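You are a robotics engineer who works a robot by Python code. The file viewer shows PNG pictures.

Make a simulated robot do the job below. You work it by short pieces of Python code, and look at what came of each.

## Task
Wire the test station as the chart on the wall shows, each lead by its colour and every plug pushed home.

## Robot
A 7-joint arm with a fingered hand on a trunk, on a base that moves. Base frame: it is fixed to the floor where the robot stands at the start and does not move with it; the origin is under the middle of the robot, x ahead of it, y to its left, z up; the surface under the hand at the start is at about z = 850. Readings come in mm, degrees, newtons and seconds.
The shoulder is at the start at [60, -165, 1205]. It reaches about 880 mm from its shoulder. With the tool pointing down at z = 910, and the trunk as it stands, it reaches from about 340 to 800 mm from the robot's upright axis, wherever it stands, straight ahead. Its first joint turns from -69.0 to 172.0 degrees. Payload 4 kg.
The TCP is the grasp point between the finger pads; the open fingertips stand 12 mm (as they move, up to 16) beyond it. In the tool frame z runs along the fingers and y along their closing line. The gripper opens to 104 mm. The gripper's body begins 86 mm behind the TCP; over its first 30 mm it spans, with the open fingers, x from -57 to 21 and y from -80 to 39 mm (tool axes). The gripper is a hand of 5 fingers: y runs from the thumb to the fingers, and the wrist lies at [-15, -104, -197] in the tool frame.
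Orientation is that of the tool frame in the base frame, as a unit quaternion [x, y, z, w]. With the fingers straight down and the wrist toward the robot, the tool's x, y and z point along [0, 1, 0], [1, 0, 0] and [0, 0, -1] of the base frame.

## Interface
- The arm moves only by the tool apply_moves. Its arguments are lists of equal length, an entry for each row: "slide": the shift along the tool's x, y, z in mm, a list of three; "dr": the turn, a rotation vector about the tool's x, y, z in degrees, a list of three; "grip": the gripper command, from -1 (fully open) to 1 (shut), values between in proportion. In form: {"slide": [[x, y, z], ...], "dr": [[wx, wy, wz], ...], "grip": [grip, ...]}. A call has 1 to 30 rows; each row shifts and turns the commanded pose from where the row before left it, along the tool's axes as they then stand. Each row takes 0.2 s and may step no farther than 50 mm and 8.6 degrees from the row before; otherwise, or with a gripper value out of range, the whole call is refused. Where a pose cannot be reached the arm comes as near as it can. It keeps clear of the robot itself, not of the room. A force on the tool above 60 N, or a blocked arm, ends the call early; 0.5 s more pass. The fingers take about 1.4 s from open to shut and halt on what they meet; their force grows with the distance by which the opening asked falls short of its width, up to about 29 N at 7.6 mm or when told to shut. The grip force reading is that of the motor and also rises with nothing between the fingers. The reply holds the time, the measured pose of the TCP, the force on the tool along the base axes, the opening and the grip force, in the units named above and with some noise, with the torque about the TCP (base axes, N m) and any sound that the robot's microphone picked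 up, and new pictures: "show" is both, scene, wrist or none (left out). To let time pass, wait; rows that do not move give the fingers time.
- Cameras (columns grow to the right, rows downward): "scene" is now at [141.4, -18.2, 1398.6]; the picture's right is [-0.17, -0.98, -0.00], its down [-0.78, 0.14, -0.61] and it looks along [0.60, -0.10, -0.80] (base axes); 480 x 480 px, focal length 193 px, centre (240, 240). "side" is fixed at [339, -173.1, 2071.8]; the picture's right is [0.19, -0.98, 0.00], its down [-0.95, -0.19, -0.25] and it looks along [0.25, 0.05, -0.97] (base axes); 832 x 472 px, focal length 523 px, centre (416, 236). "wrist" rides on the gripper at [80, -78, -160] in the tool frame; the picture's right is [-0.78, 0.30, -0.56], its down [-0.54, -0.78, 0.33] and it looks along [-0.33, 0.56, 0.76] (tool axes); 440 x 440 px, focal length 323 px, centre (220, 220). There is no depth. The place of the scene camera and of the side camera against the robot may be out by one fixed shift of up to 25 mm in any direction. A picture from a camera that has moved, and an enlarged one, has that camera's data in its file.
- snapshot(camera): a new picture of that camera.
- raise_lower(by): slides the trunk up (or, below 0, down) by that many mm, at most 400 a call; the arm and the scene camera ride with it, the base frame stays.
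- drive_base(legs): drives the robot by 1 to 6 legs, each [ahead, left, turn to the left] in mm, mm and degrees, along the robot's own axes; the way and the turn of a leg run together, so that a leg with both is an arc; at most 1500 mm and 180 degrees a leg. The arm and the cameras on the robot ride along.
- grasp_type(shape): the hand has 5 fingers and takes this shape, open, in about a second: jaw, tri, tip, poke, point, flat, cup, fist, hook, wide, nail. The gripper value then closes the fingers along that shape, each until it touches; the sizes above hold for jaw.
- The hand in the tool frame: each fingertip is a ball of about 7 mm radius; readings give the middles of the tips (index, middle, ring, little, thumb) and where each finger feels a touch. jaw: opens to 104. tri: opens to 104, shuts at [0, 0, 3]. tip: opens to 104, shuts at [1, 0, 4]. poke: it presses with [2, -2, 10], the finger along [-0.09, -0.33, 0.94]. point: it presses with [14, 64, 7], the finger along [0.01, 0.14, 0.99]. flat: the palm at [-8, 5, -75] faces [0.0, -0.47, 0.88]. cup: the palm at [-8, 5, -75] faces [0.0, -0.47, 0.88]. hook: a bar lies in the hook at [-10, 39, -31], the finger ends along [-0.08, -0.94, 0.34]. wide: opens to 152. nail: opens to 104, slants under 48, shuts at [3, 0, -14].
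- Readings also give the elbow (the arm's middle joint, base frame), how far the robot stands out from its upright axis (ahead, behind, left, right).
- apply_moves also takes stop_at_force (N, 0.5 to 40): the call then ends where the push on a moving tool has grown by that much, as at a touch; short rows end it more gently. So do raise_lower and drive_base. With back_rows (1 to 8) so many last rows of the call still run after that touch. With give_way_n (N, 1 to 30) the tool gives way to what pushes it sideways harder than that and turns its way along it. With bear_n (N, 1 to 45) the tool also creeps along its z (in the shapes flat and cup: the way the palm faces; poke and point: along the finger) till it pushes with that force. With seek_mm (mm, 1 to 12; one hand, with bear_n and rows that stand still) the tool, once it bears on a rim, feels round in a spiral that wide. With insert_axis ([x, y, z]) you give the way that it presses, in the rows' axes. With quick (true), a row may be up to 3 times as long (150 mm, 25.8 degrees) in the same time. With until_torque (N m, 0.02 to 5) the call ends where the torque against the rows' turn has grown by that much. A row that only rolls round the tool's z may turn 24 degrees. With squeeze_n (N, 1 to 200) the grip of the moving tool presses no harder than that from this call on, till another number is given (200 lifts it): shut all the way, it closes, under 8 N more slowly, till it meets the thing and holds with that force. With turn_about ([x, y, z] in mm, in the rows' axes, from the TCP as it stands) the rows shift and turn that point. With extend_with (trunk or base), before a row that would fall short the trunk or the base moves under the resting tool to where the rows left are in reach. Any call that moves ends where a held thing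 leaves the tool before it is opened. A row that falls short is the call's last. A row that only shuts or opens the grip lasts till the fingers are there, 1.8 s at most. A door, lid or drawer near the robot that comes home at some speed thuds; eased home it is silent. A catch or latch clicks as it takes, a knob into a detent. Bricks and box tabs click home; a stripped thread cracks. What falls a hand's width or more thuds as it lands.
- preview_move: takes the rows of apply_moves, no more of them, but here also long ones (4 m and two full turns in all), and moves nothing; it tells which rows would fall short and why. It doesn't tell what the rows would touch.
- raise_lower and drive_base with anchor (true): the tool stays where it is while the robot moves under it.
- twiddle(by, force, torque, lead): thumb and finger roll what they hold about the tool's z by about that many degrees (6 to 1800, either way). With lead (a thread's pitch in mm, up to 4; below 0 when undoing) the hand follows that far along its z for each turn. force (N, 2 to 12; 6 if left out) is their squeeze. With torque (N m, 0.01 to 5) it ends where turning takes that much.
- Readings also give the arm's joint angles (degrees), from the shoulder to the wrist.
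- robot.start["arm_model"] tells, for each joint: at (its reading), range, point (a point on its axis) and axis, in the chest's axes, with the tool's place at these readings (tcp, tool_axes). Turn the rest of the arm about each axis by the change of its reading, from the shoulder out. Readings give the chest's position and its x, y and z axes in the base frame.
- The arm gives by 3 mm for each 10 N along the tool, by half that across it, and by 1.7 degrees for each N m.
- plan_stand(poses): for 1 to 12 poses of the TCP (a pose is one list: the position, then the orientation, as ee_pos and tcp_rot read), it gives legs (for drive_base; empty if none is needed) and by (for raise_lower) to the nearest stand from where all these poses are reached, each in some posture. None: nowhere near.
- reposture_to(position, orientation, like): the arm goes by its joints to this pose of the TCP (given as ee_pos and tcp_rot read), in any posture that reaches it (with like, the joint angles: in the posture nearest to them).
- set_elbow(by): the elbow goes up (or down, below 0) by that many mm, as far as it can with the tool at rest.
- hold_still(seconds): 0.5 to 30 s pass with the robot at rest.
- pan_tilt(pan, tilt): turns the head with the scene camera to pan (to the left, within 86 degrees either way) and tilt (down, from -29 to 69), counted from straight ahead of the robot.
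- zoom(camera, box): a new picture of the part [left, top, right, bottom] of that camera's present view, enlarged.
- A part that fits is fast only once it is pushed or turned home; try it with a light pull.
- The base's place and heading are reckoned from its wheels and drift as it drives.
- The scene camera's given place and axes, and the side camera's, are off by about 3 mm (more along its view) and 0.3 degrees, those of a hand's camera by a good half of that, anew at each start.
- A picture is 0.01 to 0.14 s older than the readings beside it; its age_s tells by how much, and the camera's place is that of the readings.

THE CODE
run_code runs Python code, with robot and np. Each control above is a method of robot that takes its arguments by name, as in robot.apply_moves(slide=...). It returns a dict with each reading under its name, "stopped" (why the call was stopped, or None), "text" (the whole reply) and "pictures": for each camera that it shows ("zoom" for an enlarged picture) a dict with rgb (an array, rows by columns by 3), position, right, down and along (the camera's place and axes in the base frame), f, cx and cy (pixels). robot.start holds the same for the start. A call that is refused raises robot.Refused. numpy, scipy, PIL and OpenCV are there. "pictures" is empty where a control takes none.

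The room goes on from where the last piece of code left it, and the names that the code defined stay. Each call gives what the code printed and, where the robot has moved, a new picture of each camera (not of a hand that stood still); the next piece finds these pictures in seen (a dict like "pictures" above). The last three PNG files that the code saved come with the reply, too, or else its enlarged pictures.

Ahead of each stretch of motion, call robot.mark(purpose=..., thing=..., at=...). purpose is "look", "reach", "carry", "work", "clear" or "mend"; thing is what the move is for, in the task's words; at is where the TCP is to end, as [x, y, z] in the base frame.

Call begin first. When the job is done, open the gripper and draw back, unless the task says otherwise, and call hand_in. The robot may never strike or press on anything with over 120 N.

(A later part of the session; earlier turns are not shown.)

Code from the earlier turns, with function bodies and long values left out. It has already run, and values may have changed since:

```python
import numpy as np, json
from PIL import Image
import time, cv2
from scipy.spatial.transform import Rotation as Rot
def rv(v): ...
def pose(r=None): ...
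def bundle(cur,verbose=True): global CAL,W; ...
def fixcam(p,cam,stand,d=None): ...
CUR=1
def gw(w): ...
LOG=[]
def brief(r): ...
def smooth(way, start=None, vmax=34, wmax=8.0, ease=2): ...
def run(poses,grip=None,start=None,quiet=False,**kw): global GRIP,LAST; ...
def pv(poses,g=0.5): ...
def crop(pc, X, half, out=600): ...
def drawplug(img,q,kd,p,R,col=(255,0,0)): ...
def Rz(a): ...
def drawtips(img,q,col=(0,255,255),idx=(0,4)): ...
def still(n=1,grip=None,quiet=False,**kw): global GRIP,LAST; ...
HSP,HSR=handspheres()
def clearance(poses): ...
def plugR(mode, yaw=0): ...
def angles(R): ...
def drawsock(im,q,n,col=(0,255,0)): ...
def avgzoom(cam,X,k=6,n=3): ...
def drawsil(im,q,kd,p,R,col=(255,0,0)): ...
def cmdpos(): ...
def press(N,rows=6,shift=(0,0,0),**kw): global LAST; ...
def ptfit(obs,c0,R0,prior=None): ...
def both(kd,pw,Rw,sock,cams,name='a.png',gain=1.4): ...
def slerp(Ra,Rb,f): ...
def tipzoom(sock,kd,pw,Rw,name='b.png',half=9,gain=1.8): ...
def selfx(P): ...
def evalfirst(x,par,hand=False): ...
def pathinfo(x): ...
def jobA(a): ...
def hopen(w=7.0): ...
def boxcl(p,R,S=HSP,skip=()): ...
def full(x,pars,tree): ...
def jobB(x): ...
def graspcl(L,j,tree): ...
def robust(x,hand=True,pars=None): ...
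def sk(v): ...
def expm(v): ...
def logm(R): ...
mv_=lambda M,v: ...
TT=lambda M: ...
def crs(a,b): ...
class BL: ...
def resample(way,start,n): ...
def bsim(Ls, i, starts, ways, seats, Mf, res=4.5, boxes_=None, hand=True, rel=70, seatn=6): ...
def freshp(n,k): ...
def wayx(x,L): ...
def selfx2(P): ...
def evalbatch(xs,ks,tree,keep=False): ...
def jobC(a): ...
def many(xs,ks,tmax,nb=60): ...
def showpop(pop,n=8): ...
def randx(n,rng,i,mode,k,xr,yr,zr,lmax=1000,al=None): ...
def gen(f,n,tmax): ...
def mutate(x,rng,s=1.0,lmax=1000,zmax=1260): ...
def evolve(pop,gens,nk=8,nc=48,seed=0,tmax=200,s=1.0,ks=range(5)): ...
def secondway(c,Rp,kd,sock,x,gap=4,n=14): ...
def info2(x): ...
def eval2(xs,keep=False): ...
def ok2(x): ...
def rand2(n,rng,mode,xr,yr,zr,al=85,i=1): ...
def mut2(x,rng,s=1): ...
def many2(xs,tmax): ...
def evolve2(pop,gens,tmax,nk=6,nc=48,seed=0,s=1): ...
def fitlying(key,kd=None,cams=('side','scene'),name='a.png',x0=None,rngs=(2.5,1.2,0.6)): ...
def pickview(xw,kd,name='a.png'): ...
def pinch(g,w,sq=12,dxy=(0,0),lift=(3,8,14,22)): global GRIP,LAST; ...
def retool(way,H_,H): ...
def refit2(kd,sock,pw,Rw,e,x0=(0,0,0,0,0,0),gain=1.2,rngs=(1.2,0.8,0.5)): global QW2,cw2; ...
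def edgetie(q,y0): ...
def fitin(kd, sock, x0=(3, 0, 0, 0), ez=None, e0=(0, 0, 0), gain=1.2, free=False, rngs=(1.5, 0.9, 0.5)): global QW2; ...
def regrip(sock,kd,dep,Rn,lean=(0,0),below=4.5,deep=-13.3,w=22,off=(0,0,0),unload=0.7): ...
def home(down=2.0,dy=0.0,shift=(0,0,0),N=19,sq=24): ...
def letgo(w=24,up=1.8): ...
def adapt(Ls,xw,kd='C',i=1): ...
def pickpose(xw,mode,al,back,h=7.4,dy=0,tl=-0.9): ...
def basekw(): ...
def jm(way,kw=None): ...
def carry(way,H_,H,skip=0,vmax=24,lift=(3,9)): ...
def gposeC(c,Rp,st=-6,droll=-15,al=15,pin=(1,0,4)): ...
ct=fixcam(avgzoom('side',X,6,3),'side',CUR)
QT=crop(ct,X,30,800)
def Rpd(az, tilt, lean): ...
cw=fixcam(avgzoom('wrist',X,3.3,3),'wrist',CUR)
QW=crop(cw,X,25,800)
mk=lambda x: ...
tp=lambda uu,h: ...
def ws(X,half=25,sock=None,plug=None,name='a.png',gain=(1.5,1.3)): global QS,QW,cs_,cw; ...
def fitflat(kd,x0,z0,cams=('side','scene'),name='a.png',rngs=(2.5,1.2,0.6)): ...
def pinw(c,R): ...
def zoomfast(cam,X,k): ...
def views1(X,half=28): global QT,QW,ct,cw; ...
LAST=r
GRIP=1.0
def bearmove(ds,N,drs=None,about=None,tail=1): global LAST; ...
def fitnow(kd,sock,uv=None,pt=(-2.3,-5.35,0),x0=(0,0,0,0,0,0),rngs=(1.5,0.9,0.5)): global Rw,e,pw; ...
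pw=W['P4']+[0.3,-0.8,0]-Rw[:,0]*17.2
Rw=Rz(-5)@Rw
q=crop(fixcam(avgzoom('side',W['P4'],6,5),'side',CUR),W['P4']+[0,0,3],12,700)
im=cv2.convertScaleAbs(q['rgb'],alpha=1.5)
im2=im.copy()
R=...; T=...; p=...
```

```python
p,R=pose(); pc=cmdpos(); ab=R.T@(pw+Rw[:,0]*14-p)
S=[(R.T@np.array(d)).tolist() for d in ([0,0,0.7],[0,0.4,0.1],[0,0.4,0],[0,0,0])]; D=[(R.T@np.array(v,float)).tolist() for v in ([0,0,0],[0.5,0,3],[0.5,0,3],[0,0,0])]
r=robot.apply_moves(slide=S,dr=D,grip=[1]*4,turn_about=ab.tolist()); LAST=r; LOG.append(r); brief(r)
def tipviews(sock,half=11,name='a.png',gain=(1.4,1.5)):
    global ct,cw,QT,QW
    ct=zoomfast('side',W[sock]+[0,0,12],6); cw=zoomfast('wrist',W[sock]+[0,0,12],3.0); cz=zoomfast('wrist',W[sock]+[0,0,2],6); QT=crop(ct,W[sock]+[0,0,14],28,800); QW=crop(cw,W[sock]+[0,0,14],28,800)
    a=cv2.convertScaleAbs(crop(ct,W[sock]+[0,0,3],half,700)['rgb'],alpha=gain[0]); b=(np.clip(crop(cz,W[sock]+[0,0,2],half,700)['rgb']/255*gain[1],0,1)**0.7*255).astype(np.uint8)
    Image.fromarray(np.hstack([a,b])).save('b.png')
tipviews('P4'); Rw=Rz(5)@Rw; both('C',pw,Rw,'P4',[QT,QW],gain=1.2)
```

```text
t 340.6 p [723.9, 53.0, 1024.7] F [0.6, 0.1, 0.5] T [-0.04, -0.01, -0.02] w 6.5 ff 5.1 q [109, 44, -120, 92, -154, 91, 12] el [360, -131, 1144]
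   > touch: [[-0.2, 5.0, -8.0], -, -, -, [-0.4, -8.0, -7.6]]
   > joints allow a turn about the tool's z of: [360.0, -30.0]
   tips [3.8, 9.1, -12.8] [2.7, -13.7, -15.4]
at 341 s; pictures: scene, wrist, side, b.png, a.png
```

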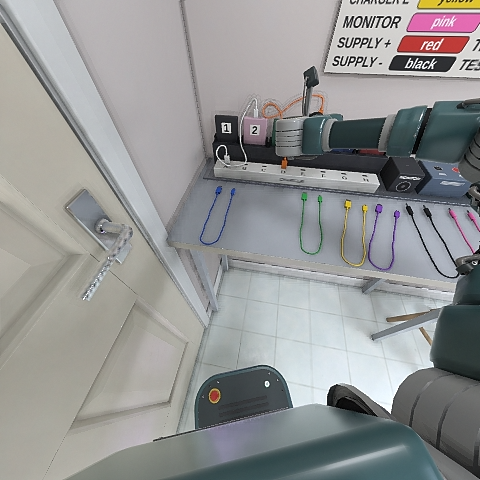

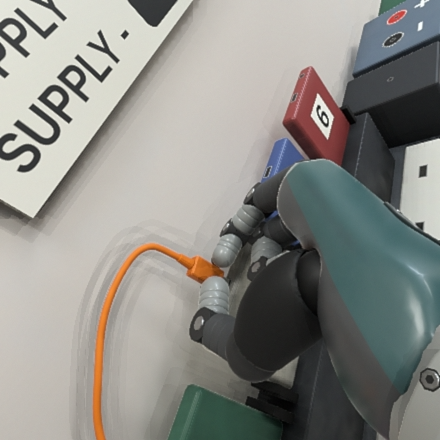

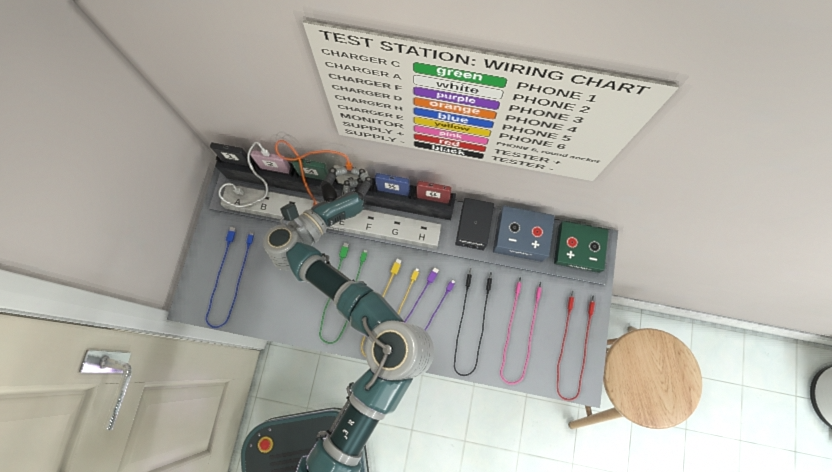

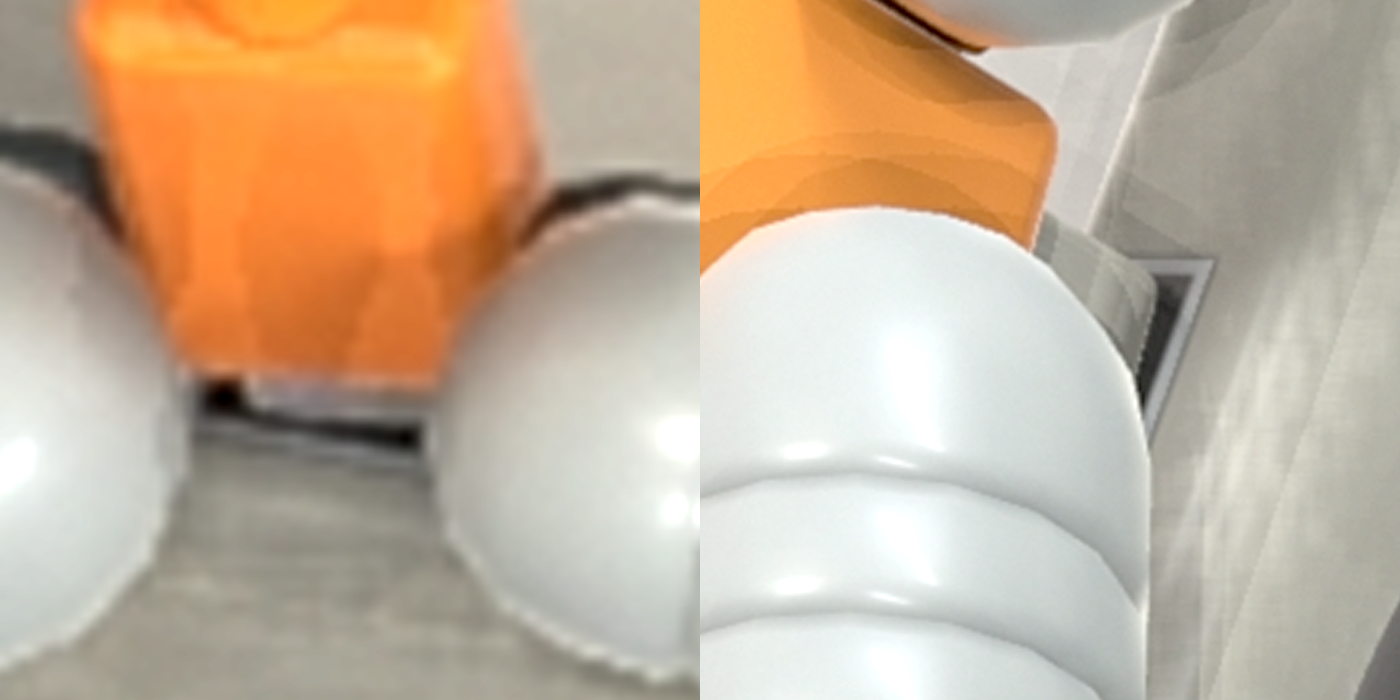

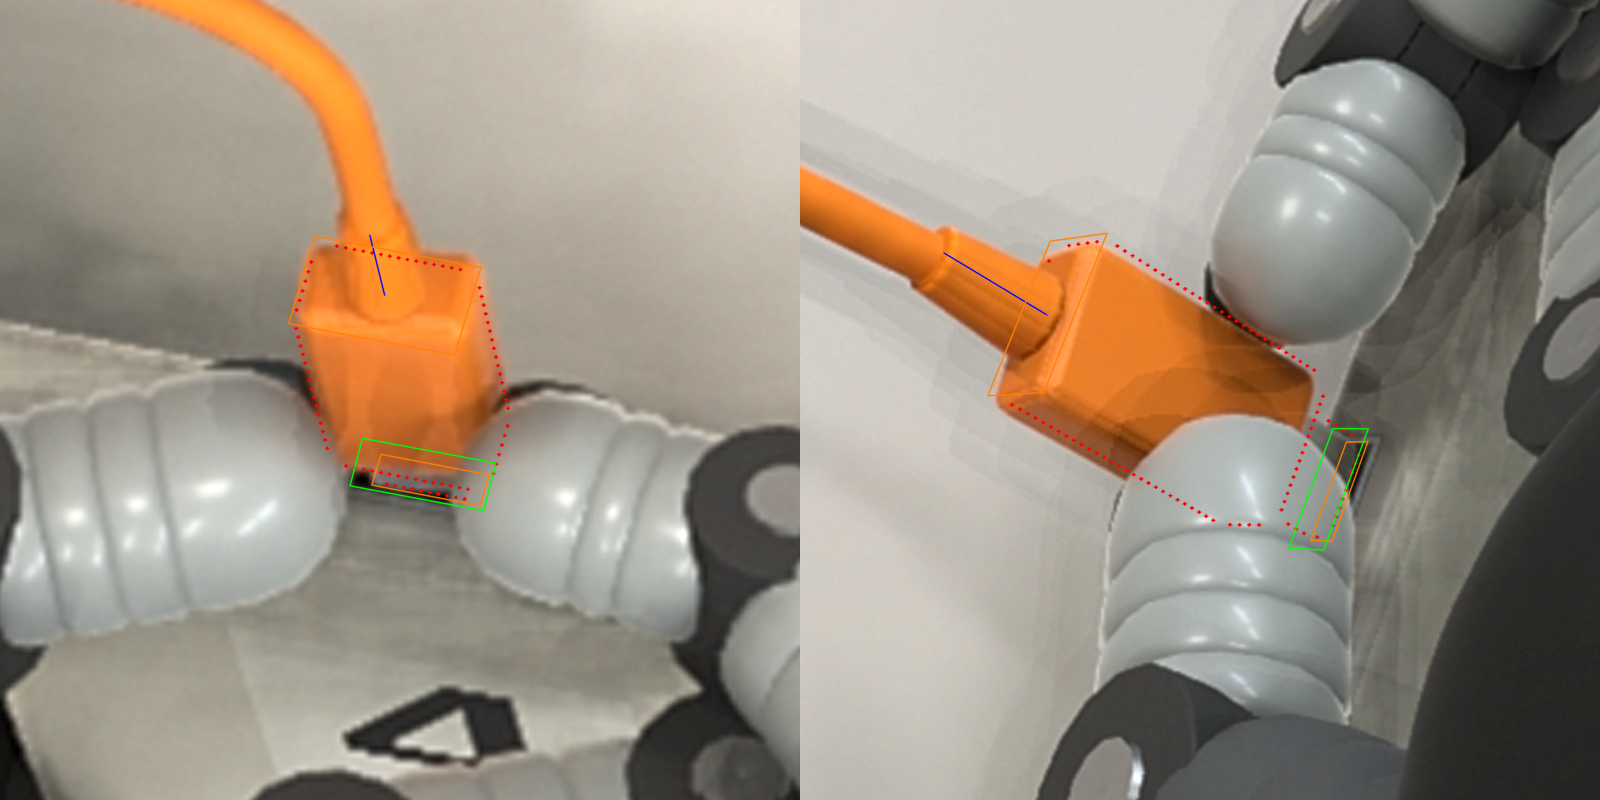

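```python
def nudge(d=(0,0,0),v=(0,0,0),about=None,n=2,tail=1,**kw):
    global LAST
    p,R=pose(); S=[(R.T@np.array(d,float)/n).tolist()]*n+[[0,0,0]]*tail; D=[(R.T@np.array(v,float)/n).tolist()]*n+[[0,0,0]]*tail
    if about is not None: kw['turn_about']=(R.T@(np.array(about)-p)).tolist()
    r=robot.apply_moves(slide=S,dr=D,grip=[GRIP]*len(S),**kw); LAST=r; LOG.append(r); brief(r); return r
nudge([-0.2,0.7,0.1],[0,0,-6.5],about=W['P4']+[0.3,0,3])
tipviews('P4'); both('C',pw,Rw,'P4',[QT,QW],gain=1.2)
```

```text
t 341.4 p [724.9, 53.8, 1025.9] F [1.3, 0.5, 0.0] T [0.05, -0.01, 0.02] w 6.5 ff 5.0 q [108, 40, -119, 88, -151, 97, 13] el [366, -112, 1145]
   > touch: [[-0.1, 5.1, -7.8], -, -, -, [0.4, -7.6, -7.6]]
   > joints allow a turn about the tool's z of: [290.0, -40.0]
   tips [3.8, 10.4, -13.4] [2.7, -13.7, -15.4]
at 341 s; pictures: scene, wrist, side, b.png, a.png
```

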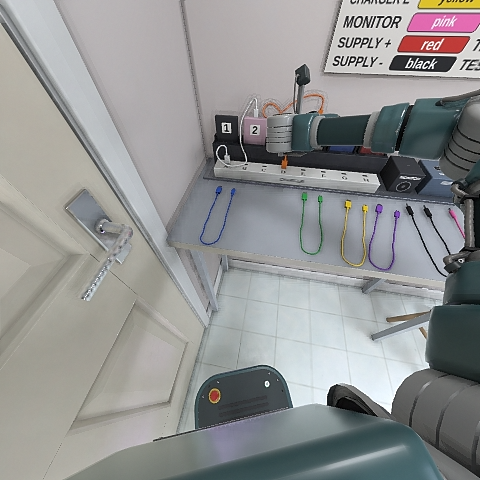

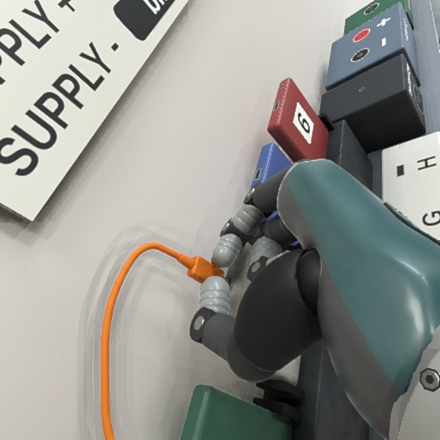

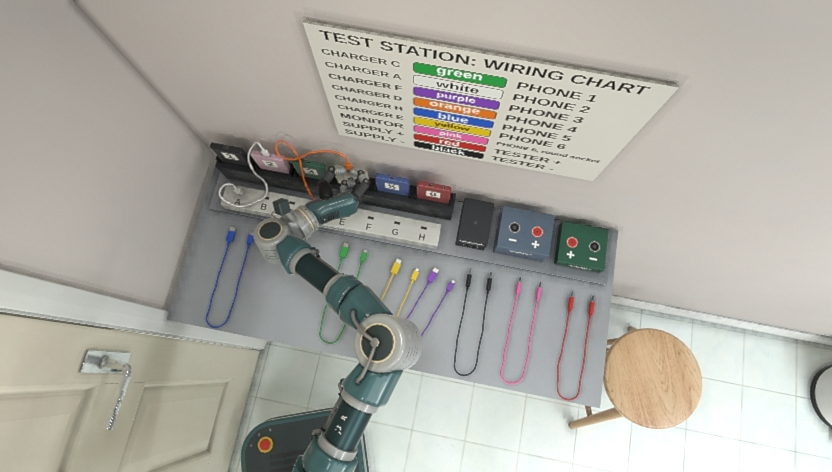

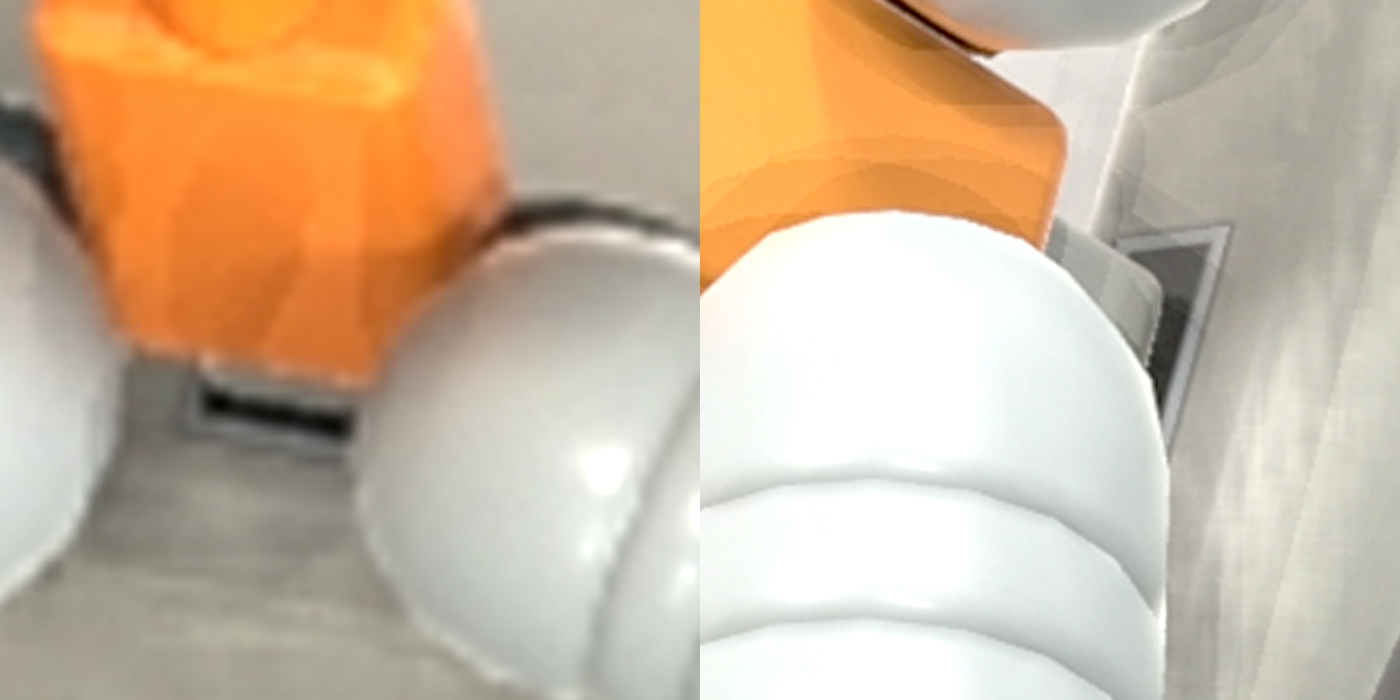

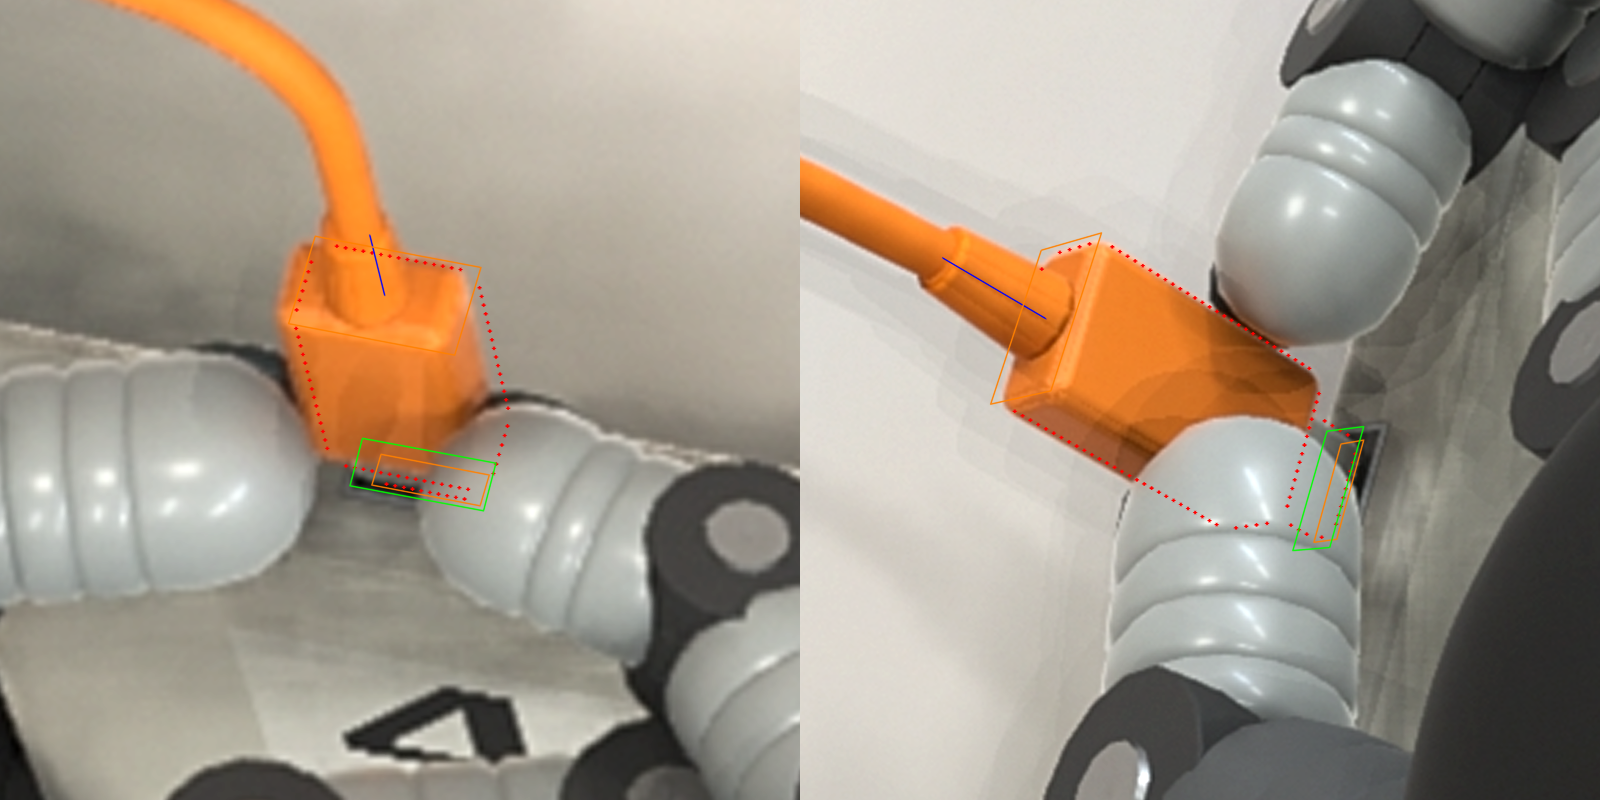

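```python
nudge([-0.1,-0.75,-0.5],[0,0,-0.5],about=W['P4']+[0.3,0,3],n=1)
tipviews('P4')
```

```text
t 342.8 p [723.0, 52.9, 1024.2] F [-0.3, 0.8, 2.2] T [0.03, 0.02, 0.01] w 7.2 ff 5.5 q [107, 39, -119, 88, -151, 98, 13] el [369, -108, 1143]
   > touch: [[-0.8, 3.4, -8.1], -, -, -, [-0.7, -8.0, -7.3]]
   > joints allow a turn about the tool's z of: [290.0, -40.0]
   tips [4.1, 9.3, -14.7] [2.7, -13.7, -15.4]
at 343 s; pictures: scene, wrist, side, b.png
```

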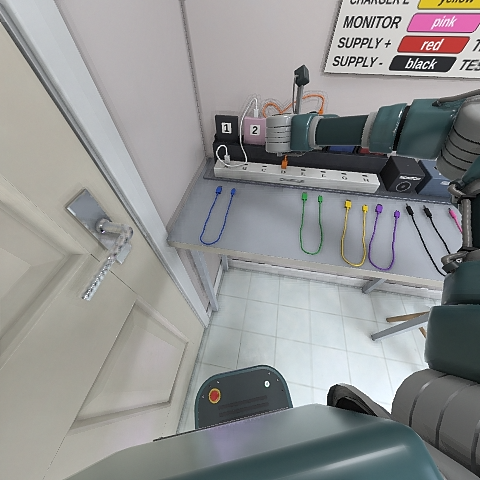

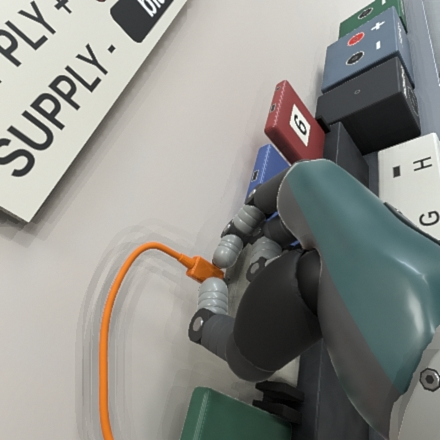

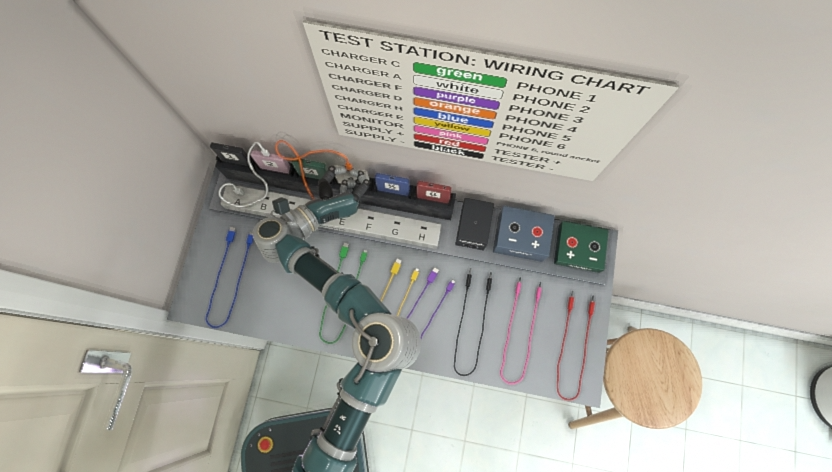

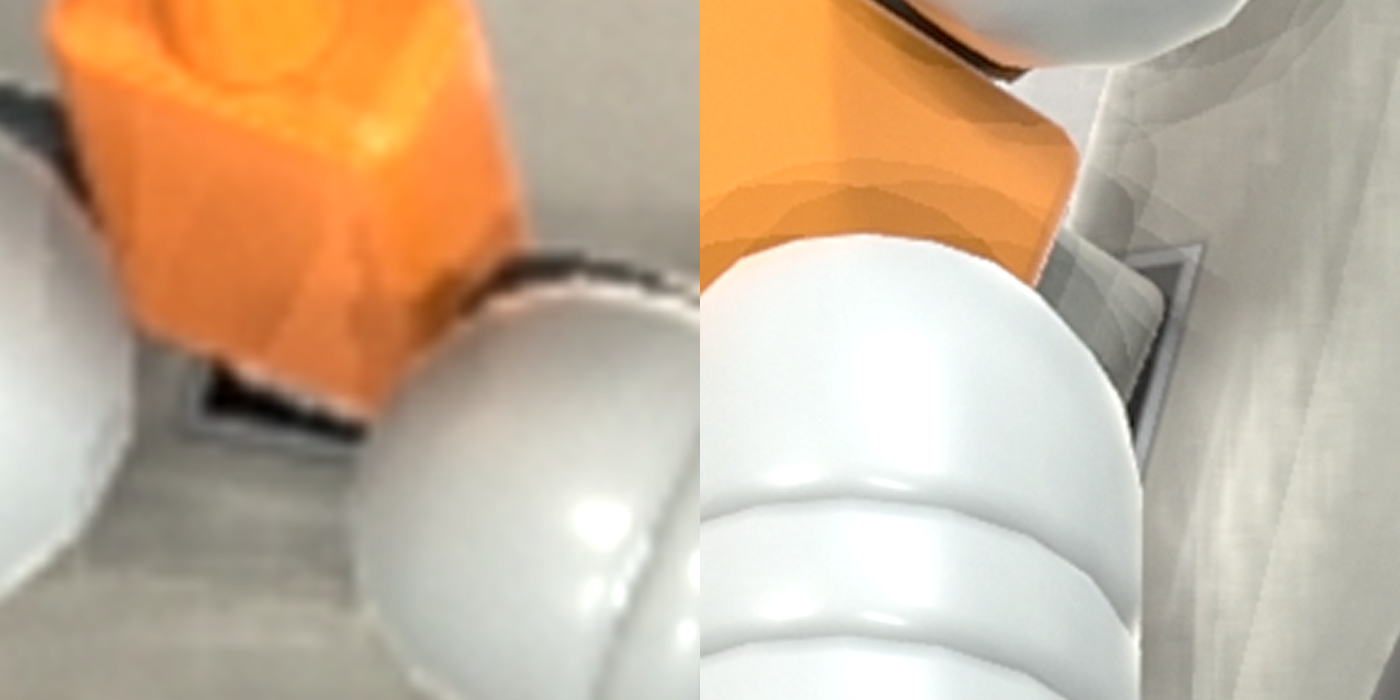

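```python
p,R=pose(); ab=R.T@(W['P4']+[0,-2,3]-p)
r=bearmove([[0.2,0,0.15],[0.2,-0.1,0.1],[0,0,0],[0,0,0],[0,0,0]],1.0,drs=[[0,0,1.5],[0,0,1.5],[0,0,1.5],[0,0,0],[0,0,-1.5]],about=ab,tail=2); print(cmdpos())
tipviews('P4')
```

```text
t 344.1 p [723.1, 52.9, 1023.4] F [0.4, 0.2, 0.4] T [-0.02, -0.02, 0.0] w 0.2 ff 8.7 q [108, 41, -119, 89, -152, 96, 13] el [367, -114, 1145]
   > joints allow a turn about the tool's z of: [290.0, -40.0]
   > stopped in row 3: the held thing left the tool; the commanded pose is now the measured one
   tips [3.2, 4.4, -15.0] [3.2, -7.0, -16.4]
[ 724.04   52.19 1023.04]
at 344 s; pictures: scene, wrist, side, b.png
```

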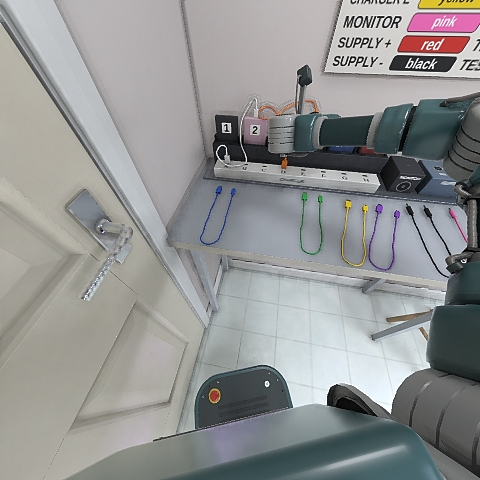

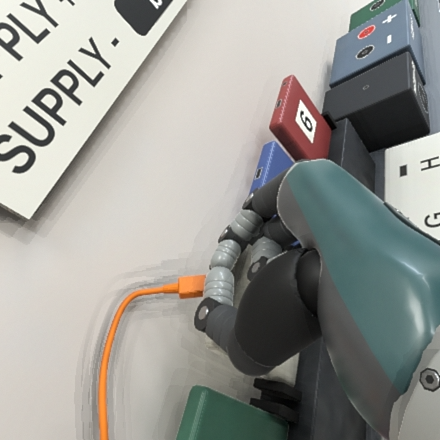

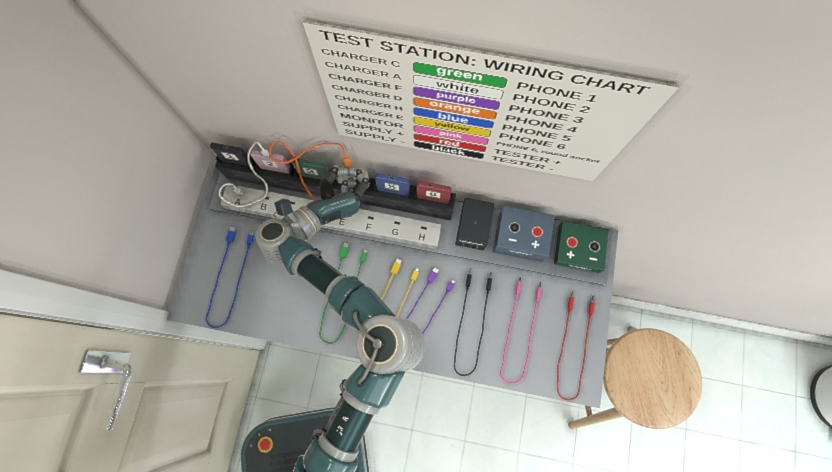

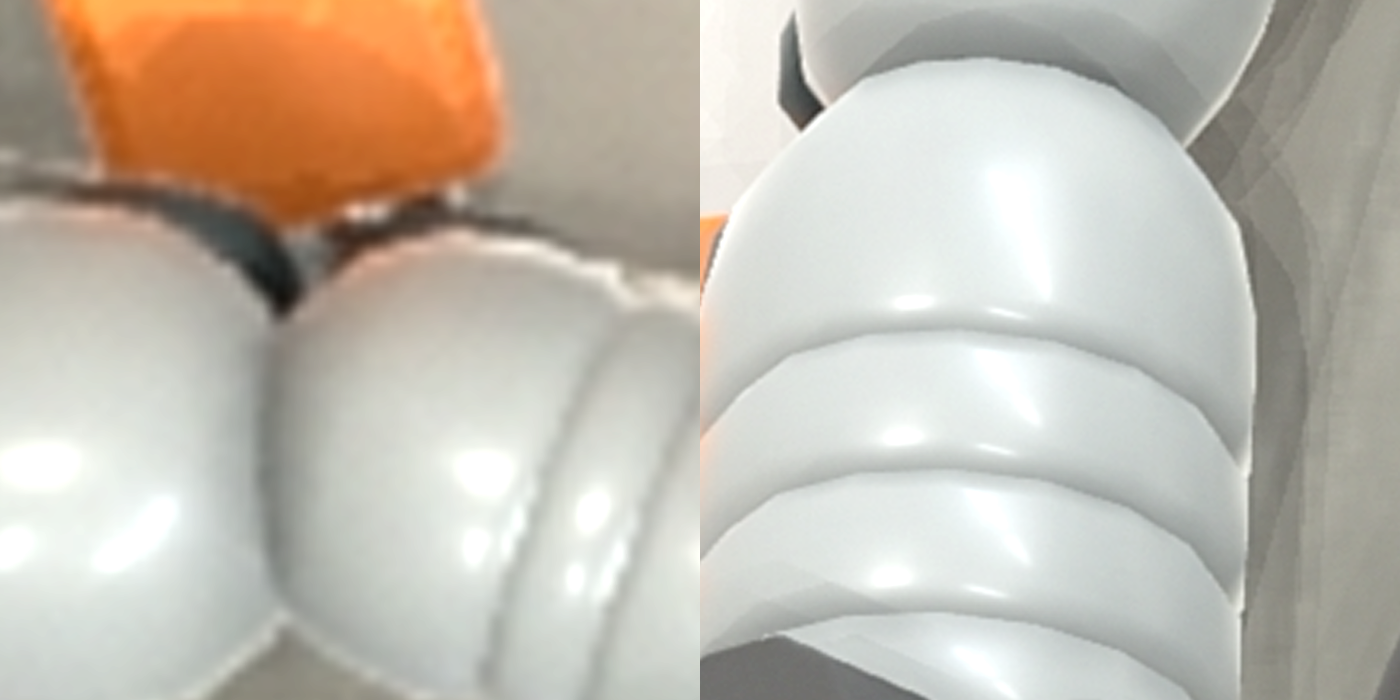

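```python
X=W['P4']+[12,0,16]
ct=fixcam(avgzoom('side',X,6,4),'side',CUR); cw=fixcam(avgzoom('wrist',X,2.6,3),'wrist',CUR); QT=crop(ct,X,32,800); QW=crop(cw,X,32,800)
out=[]
for q in (QT,QW):
    im=cv2.convertScaleAbs(q['rgb'],alpha=1.2); drawsock(im,q,'P4'); drawtips(im,q); out.append(im)
Image.fromarray(np.hstack(out)).save('a.png')
q=crop(fixcam(avgzoom('side',[720,140,1020],3,2),'side',CUR),np.array([720,140,1020.]),130,900); Image.fromarray(q['rgb']).save('b.png')
q=crop(fixcam(avgzoom('scene',[720,120,1040],4,2),'scene',CUR),np.array([720,120,1040.]),130,900); Image.fromarray(q['rgb']).save('c.png')
```

```text
at 344 s; pictures: a.png, b.png, c.png
```

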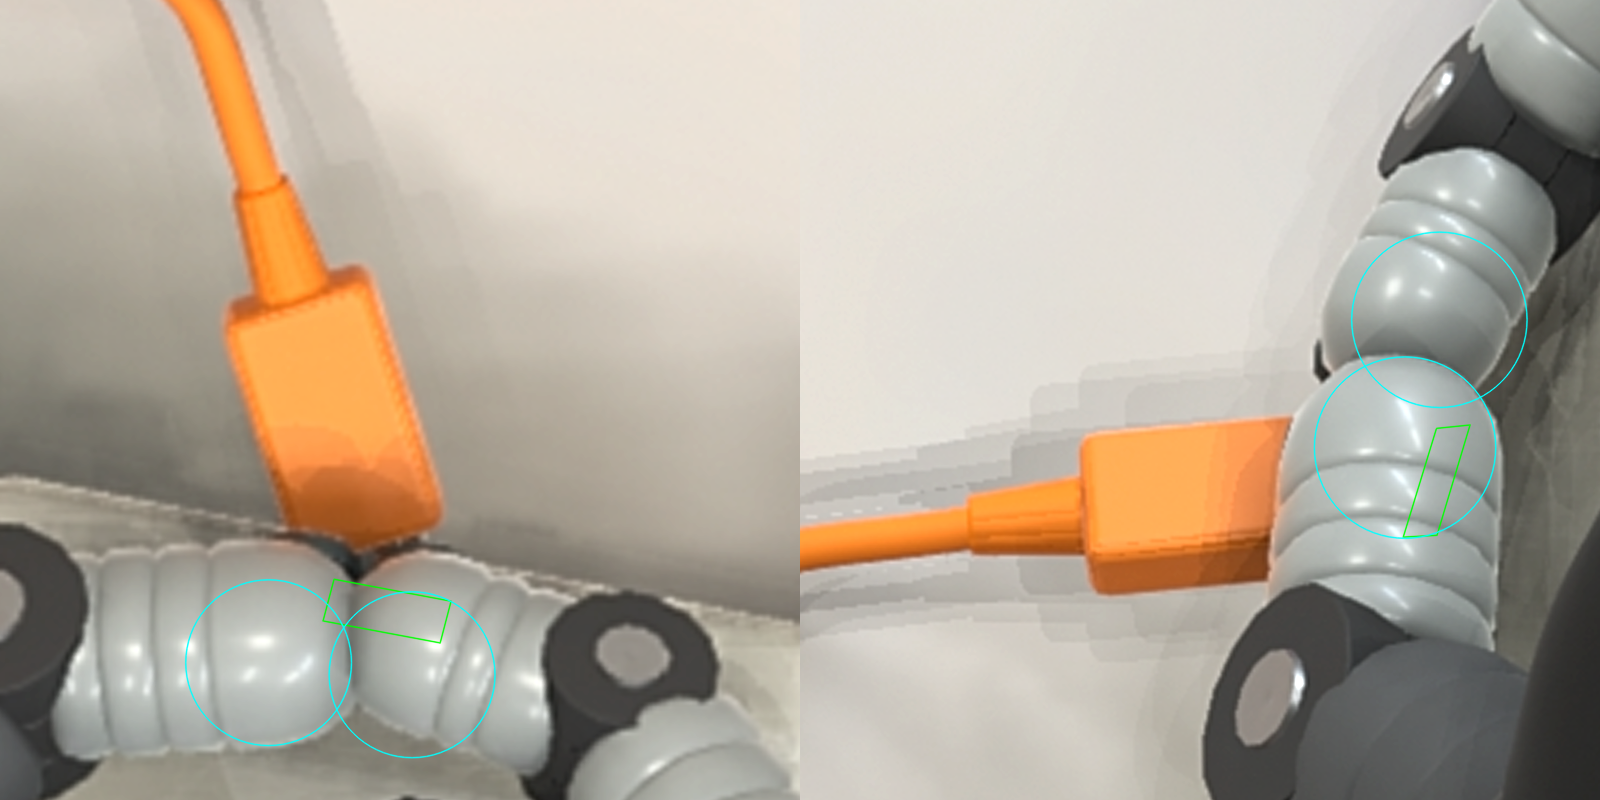

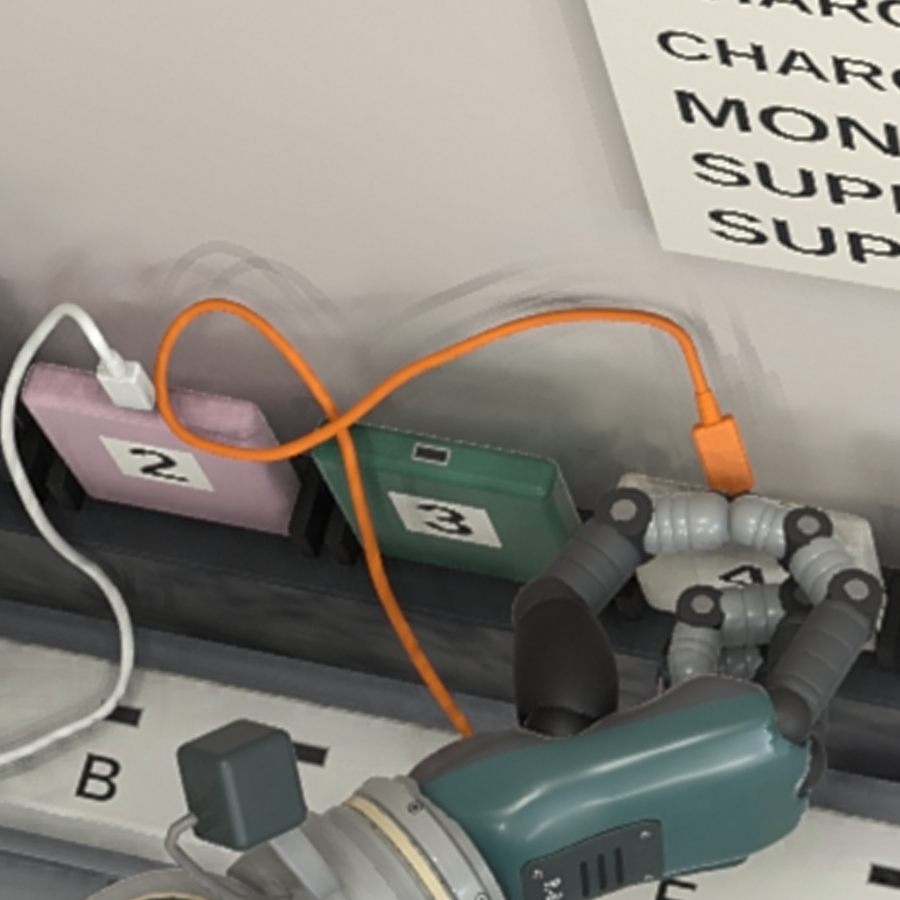

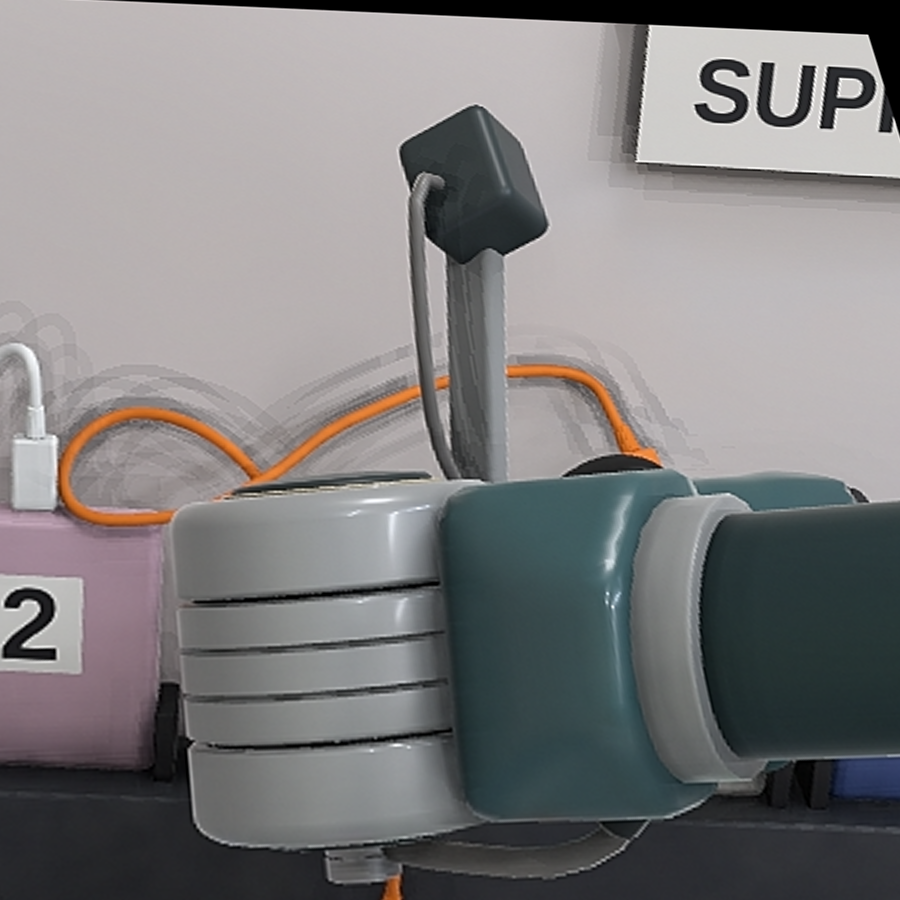

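```python
e=np.array([0,-1.0,0.6]); QW2=dict(QW); QW2['position']=np.array(QW['position'])+e
obs=[(QT,(-10.6,5.6,3.1),(373,284),4),(QT,(-10.6,-5.6,3.1),(228,323),4),(QT,(-10.6,5.6,-3.1),(364,268),6),(QT,(10.6,5.6,3.1),(440,520),4),(QT,(-20,0,0),(261,187),4),
(QW2,(-10.6,5.6,3.1),(286,438),5),(QW2,(-10.6,-5.6,3.1),(290,545),6),(QW2,(-10.6,-5.6,-3.1),(295,590),5),(QW2,(-20,0,0),(170,520),5)]
Rw=Rz(15)@rv([0,np.radians(45),0])@plugR(''); pw=W['P4']+[0,0,0]-Rw[:,0]*17.2
pw,Rw=ptfit(obs,pw,Rw)
pw,Rw=refit2('C','P4',pw,Rw,e,rngs=(0.9,0.5)); print(pw,Rw.T.round(2))
for v in ([17.2,-4,-1.25],[17.2,4,-1.25],[17.2,-4,1.25],[17.2,4,1.25],[11,-6,-3.5],[11,6,-3.5],[-20,0,0]): print(v,pw+Rw@np.array(v)-W['P4'])
p,R=pose(); T=np.array(LAST['fingertips']); print([p+R@T[i]-W['P4'] for i in (0,4)])
```

```text
fit [ 0.04  2.81 -0.82 -1.98  1.1  13.78] res [-1.5  0.2  1.2  0.6 -0.5 -1.3  0.2  0.7  0.7 -0.1 -0.3 -0.4 -0.1  0.  -0.5  0.7  0.1  0.2]
x [-0.57 -0.04  0.45 -3.13  0.58 -1.37] fit 0.98 tip-sock [ 0.11 -0.75  0.48] tilt [-15.28  46.83  24.17] in tool [ 5.62 -7.13  6.31]
[ 730.37   59.94 1027.86] [[-0.65 -0.39 -0.66]
 [ 0.46 -0.88  0.07]
 [-0.61 -0.26  0.75]]
[17.2, -4, -1.25] [-0.98  3.11 -0.73]
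[17.2, 4, -1.25] [ 2.71 -3.96 -0.18]
[17.2, -4, 1.25] [-2.5   2.47  1.15]
[17.2, 4, 1.25] [ 1.19 -4.61  1.69]
[11, -6, -3.5] [3.47 7.87 1.52]
[11, 6, -3.5] [ 9.01 -2.75  2.34]
[-20, 0, 0] [24.13 13.66 24.95]
[array([-9.89, -6.11, 13.52]), array([-11.46,   5.23,  14.42])]
at 344 s; pictures: a.png
```

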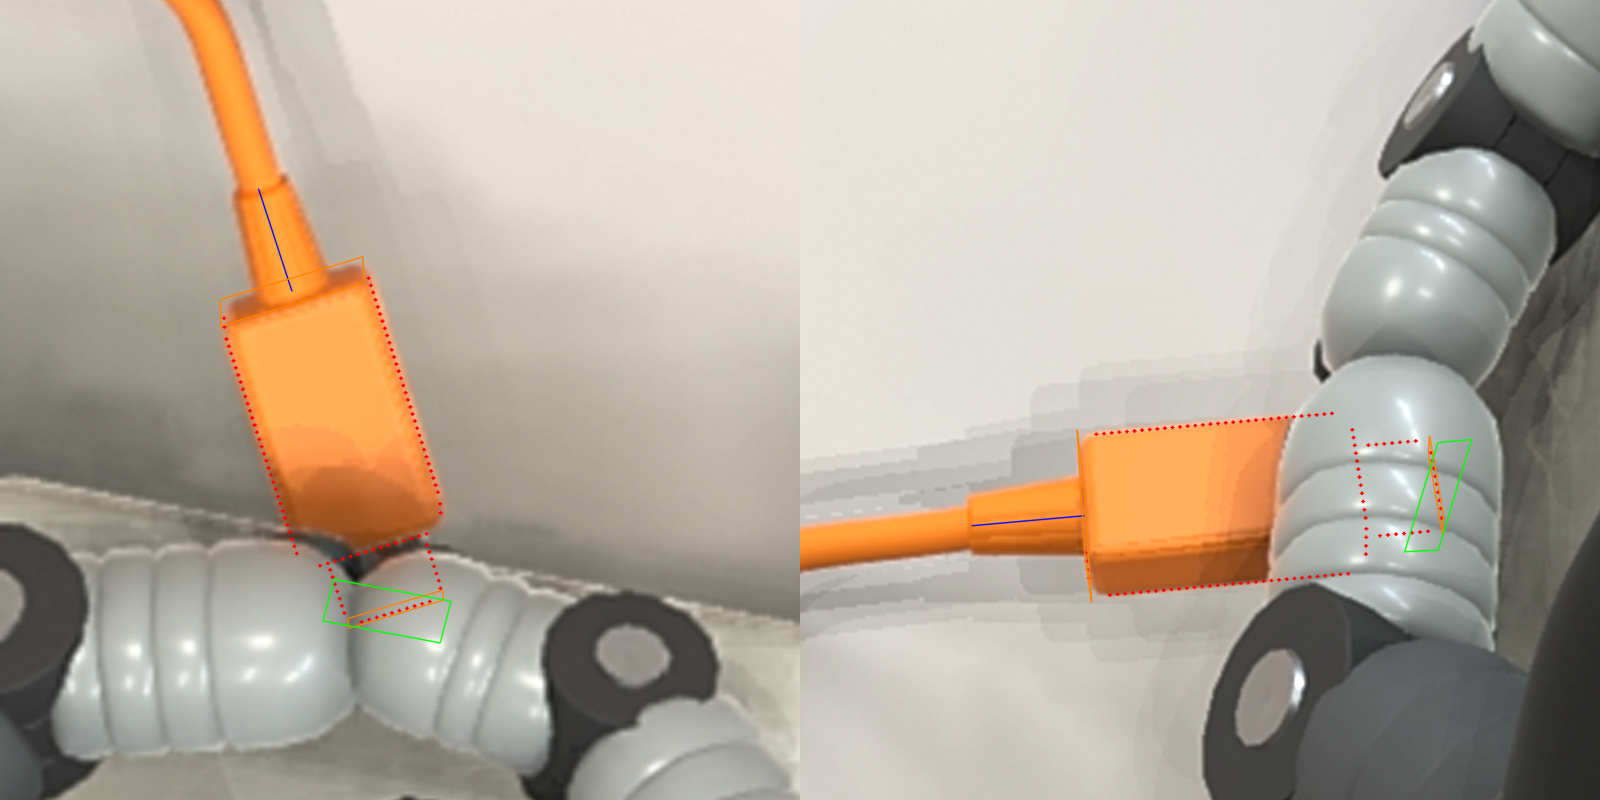

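```python
CL=np.array([0.05,1,0.06]); CL/=np.linalg.norm(CL); PN=np.array([3.2,-1.0,-14.5])
def Rgrasp(ycl,ztool):
    # tool frame whose real closing line lies along ycl, tool z as near ztool as can be
    a=np.array(ycl,float); a/=np.linalg.norm(a); b=np.array(ztool,float); b=b-(b@a)*a; b/=np.linalg.norm(b)
    b0=np.array([0,0,1.])-CL[2]*CL; b0/=np.linalg.norm(b0)
    return np.c_[np.cross(a,b),a,b]@np.c_[np.cross(CL,b0),CL,b0].T
ycl=Rw@Rz(7)@[0,1,0]; ycl2=Rw@Rz(-7)@[0,1,0]; ycl=ycl if ycl[0]<ycl2[0] else ycl2
Rg=Rgrasp(ycl,-Rw[:,2]*np.cos(np.radians(12))+Rw[:,0]*np.sin(np.radians(12))); cg=pw+Rw[:,0]*(-3); g=(cg-Rg@PN,Rg)
print(ycl,angles(Rg),clearance([g]),jm([g]))
S_=hopen(6); C=S_@Rg.T+g[0]; print('max x',(C[:,0]+HSR).max(),'thumb low',(C[9:15,2]-HSR[9:15]).round(1))
p,R=pose(); pc=cmdpos(); pin0=pc+R@PN
pw_=lambda c,R:(np.array(c,float)-R@PN,R)
way=[pw_(pin0+[-5,0,4],slerp(R,Rg,0.08)),pw_(cg-Rg[:,2]*30+[-6,-2,-3],slerp(R,Rg,0.6)),pw_(cg-Rg[:,2]*22,Rg),pw_(cg-Rg[:,2]*15,Rg)]
P=smooth(way,start=(pc,R),vmax=14,wmax=7.5); print(len(P),clearance(P),jm(P),pv(P))
print([np.round(Rw.T@(p_+R_@PN-pw)).astype(int).tolist() for p_,R_ in P])
```

```text
[ 0.38 -0.93 -0.01] (np.float64(60.41269616822554), np.float64(88.25912296675546), np.float64(16.58295188891937)) {'wall': (3.6, 0, [3, 31, -16]), 'phones': (5.8, 0, [2, -26, -16])} [30.]
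max x 751.230842436181 thumb low [1021.5 1021.8 1022.1 1022.1 1035.3 1048.4]
10 {'wall': (10.7, 9, [3, 31, -16]), 'phones': (7.9, 0, [3, 31, -16])} [18. 21. 24. 26. 28. 28. 28. 29. 29. 29.] every row is in reach
[[15, -4, 19], [13, -4, 23], [8, -4, 27], [2, -3, 30], [-2, -2, 31], [-4, -2, 31], [-6, -1, 29], [-7, -1, 26], [-7, -1, 19], [-6, -1, 15]]
at 344 s; pictures: scene, wrist, side
```

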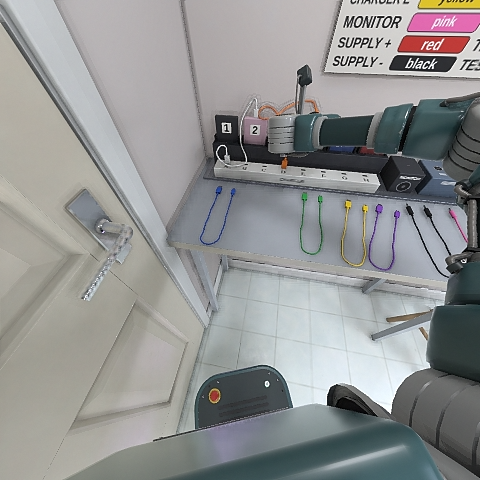

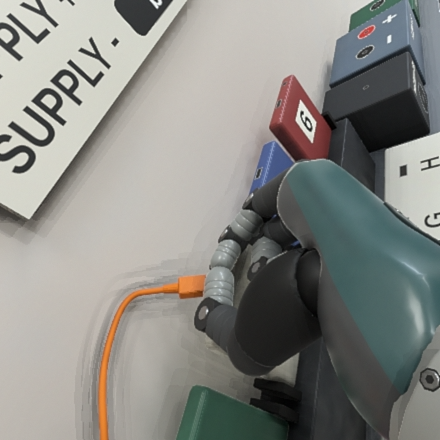

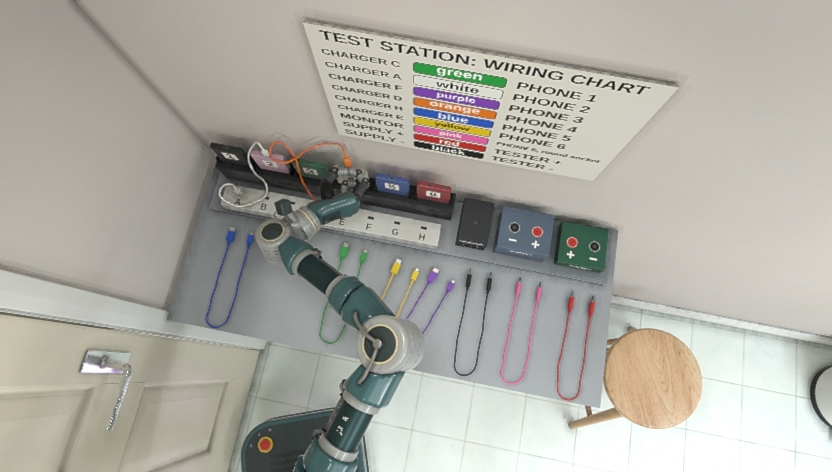

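```python
robot.mark(purpose='mend',thing='orange lead, small plug (leaning on Phone 4)',at=g[0].round().tolist())
G=[gw(4)]+[gw(w) for w in np.minimum(24,np.linspace(8,40,len(P)-1))]
r=run(P,start=(pc,R),grip=G); r=still(2,quiet=True)
X=pw; ct=fixcam(avgzoom('side',X,6,3),'side',CUR); cw=fixcam(avgzoom('wrist',X,2.6,3),'wrist',CUR); QT=crop(ct,X,32,800); QW=crop(cw,X,32,800)
out=[]
for q in (QT,QW):
    im=cv2.convertScaleAbs(q['rgb'],alpha=1.2); drawsock(im,q,'P4'); drawtips(im,q); drawsil(im,q,'C',pw,Rw); out.append(im)
Image.fromarray(np.hstack(out)).save('a.png')
p,R=pose(); T=np.array(LAST['fingertips']); print([Rw.T@(p+R@T[i]-pw) for i in (0,4)],cmdpos()-p)
```

```text
t 346.6 p [730.7, 58.7, 1028.0] F [0.1, 0.3, -0.6] T [-0.02, -0.02, -0.01] w 23.3 ff 0.1 q [115, 37, -113, 69, -116, 89, -50] el [358, -100, 1185]
   > joints allow a turn about the tool's z of: [50.0, -100.0]
   tips [1.4, 19.3, -12.6] [3.2, -19.9, -14.4]
   err [ 0.96 -0.5  -0.7 ] [-0.08  0.11  0.24]
[array([-0.87, 20.3 , 13.56]), array([ -9.08, -18.09,  12.23])] [-1.54  0.68  0.91]
at 347 s; pictures: scene, wrist, side, a.png
```

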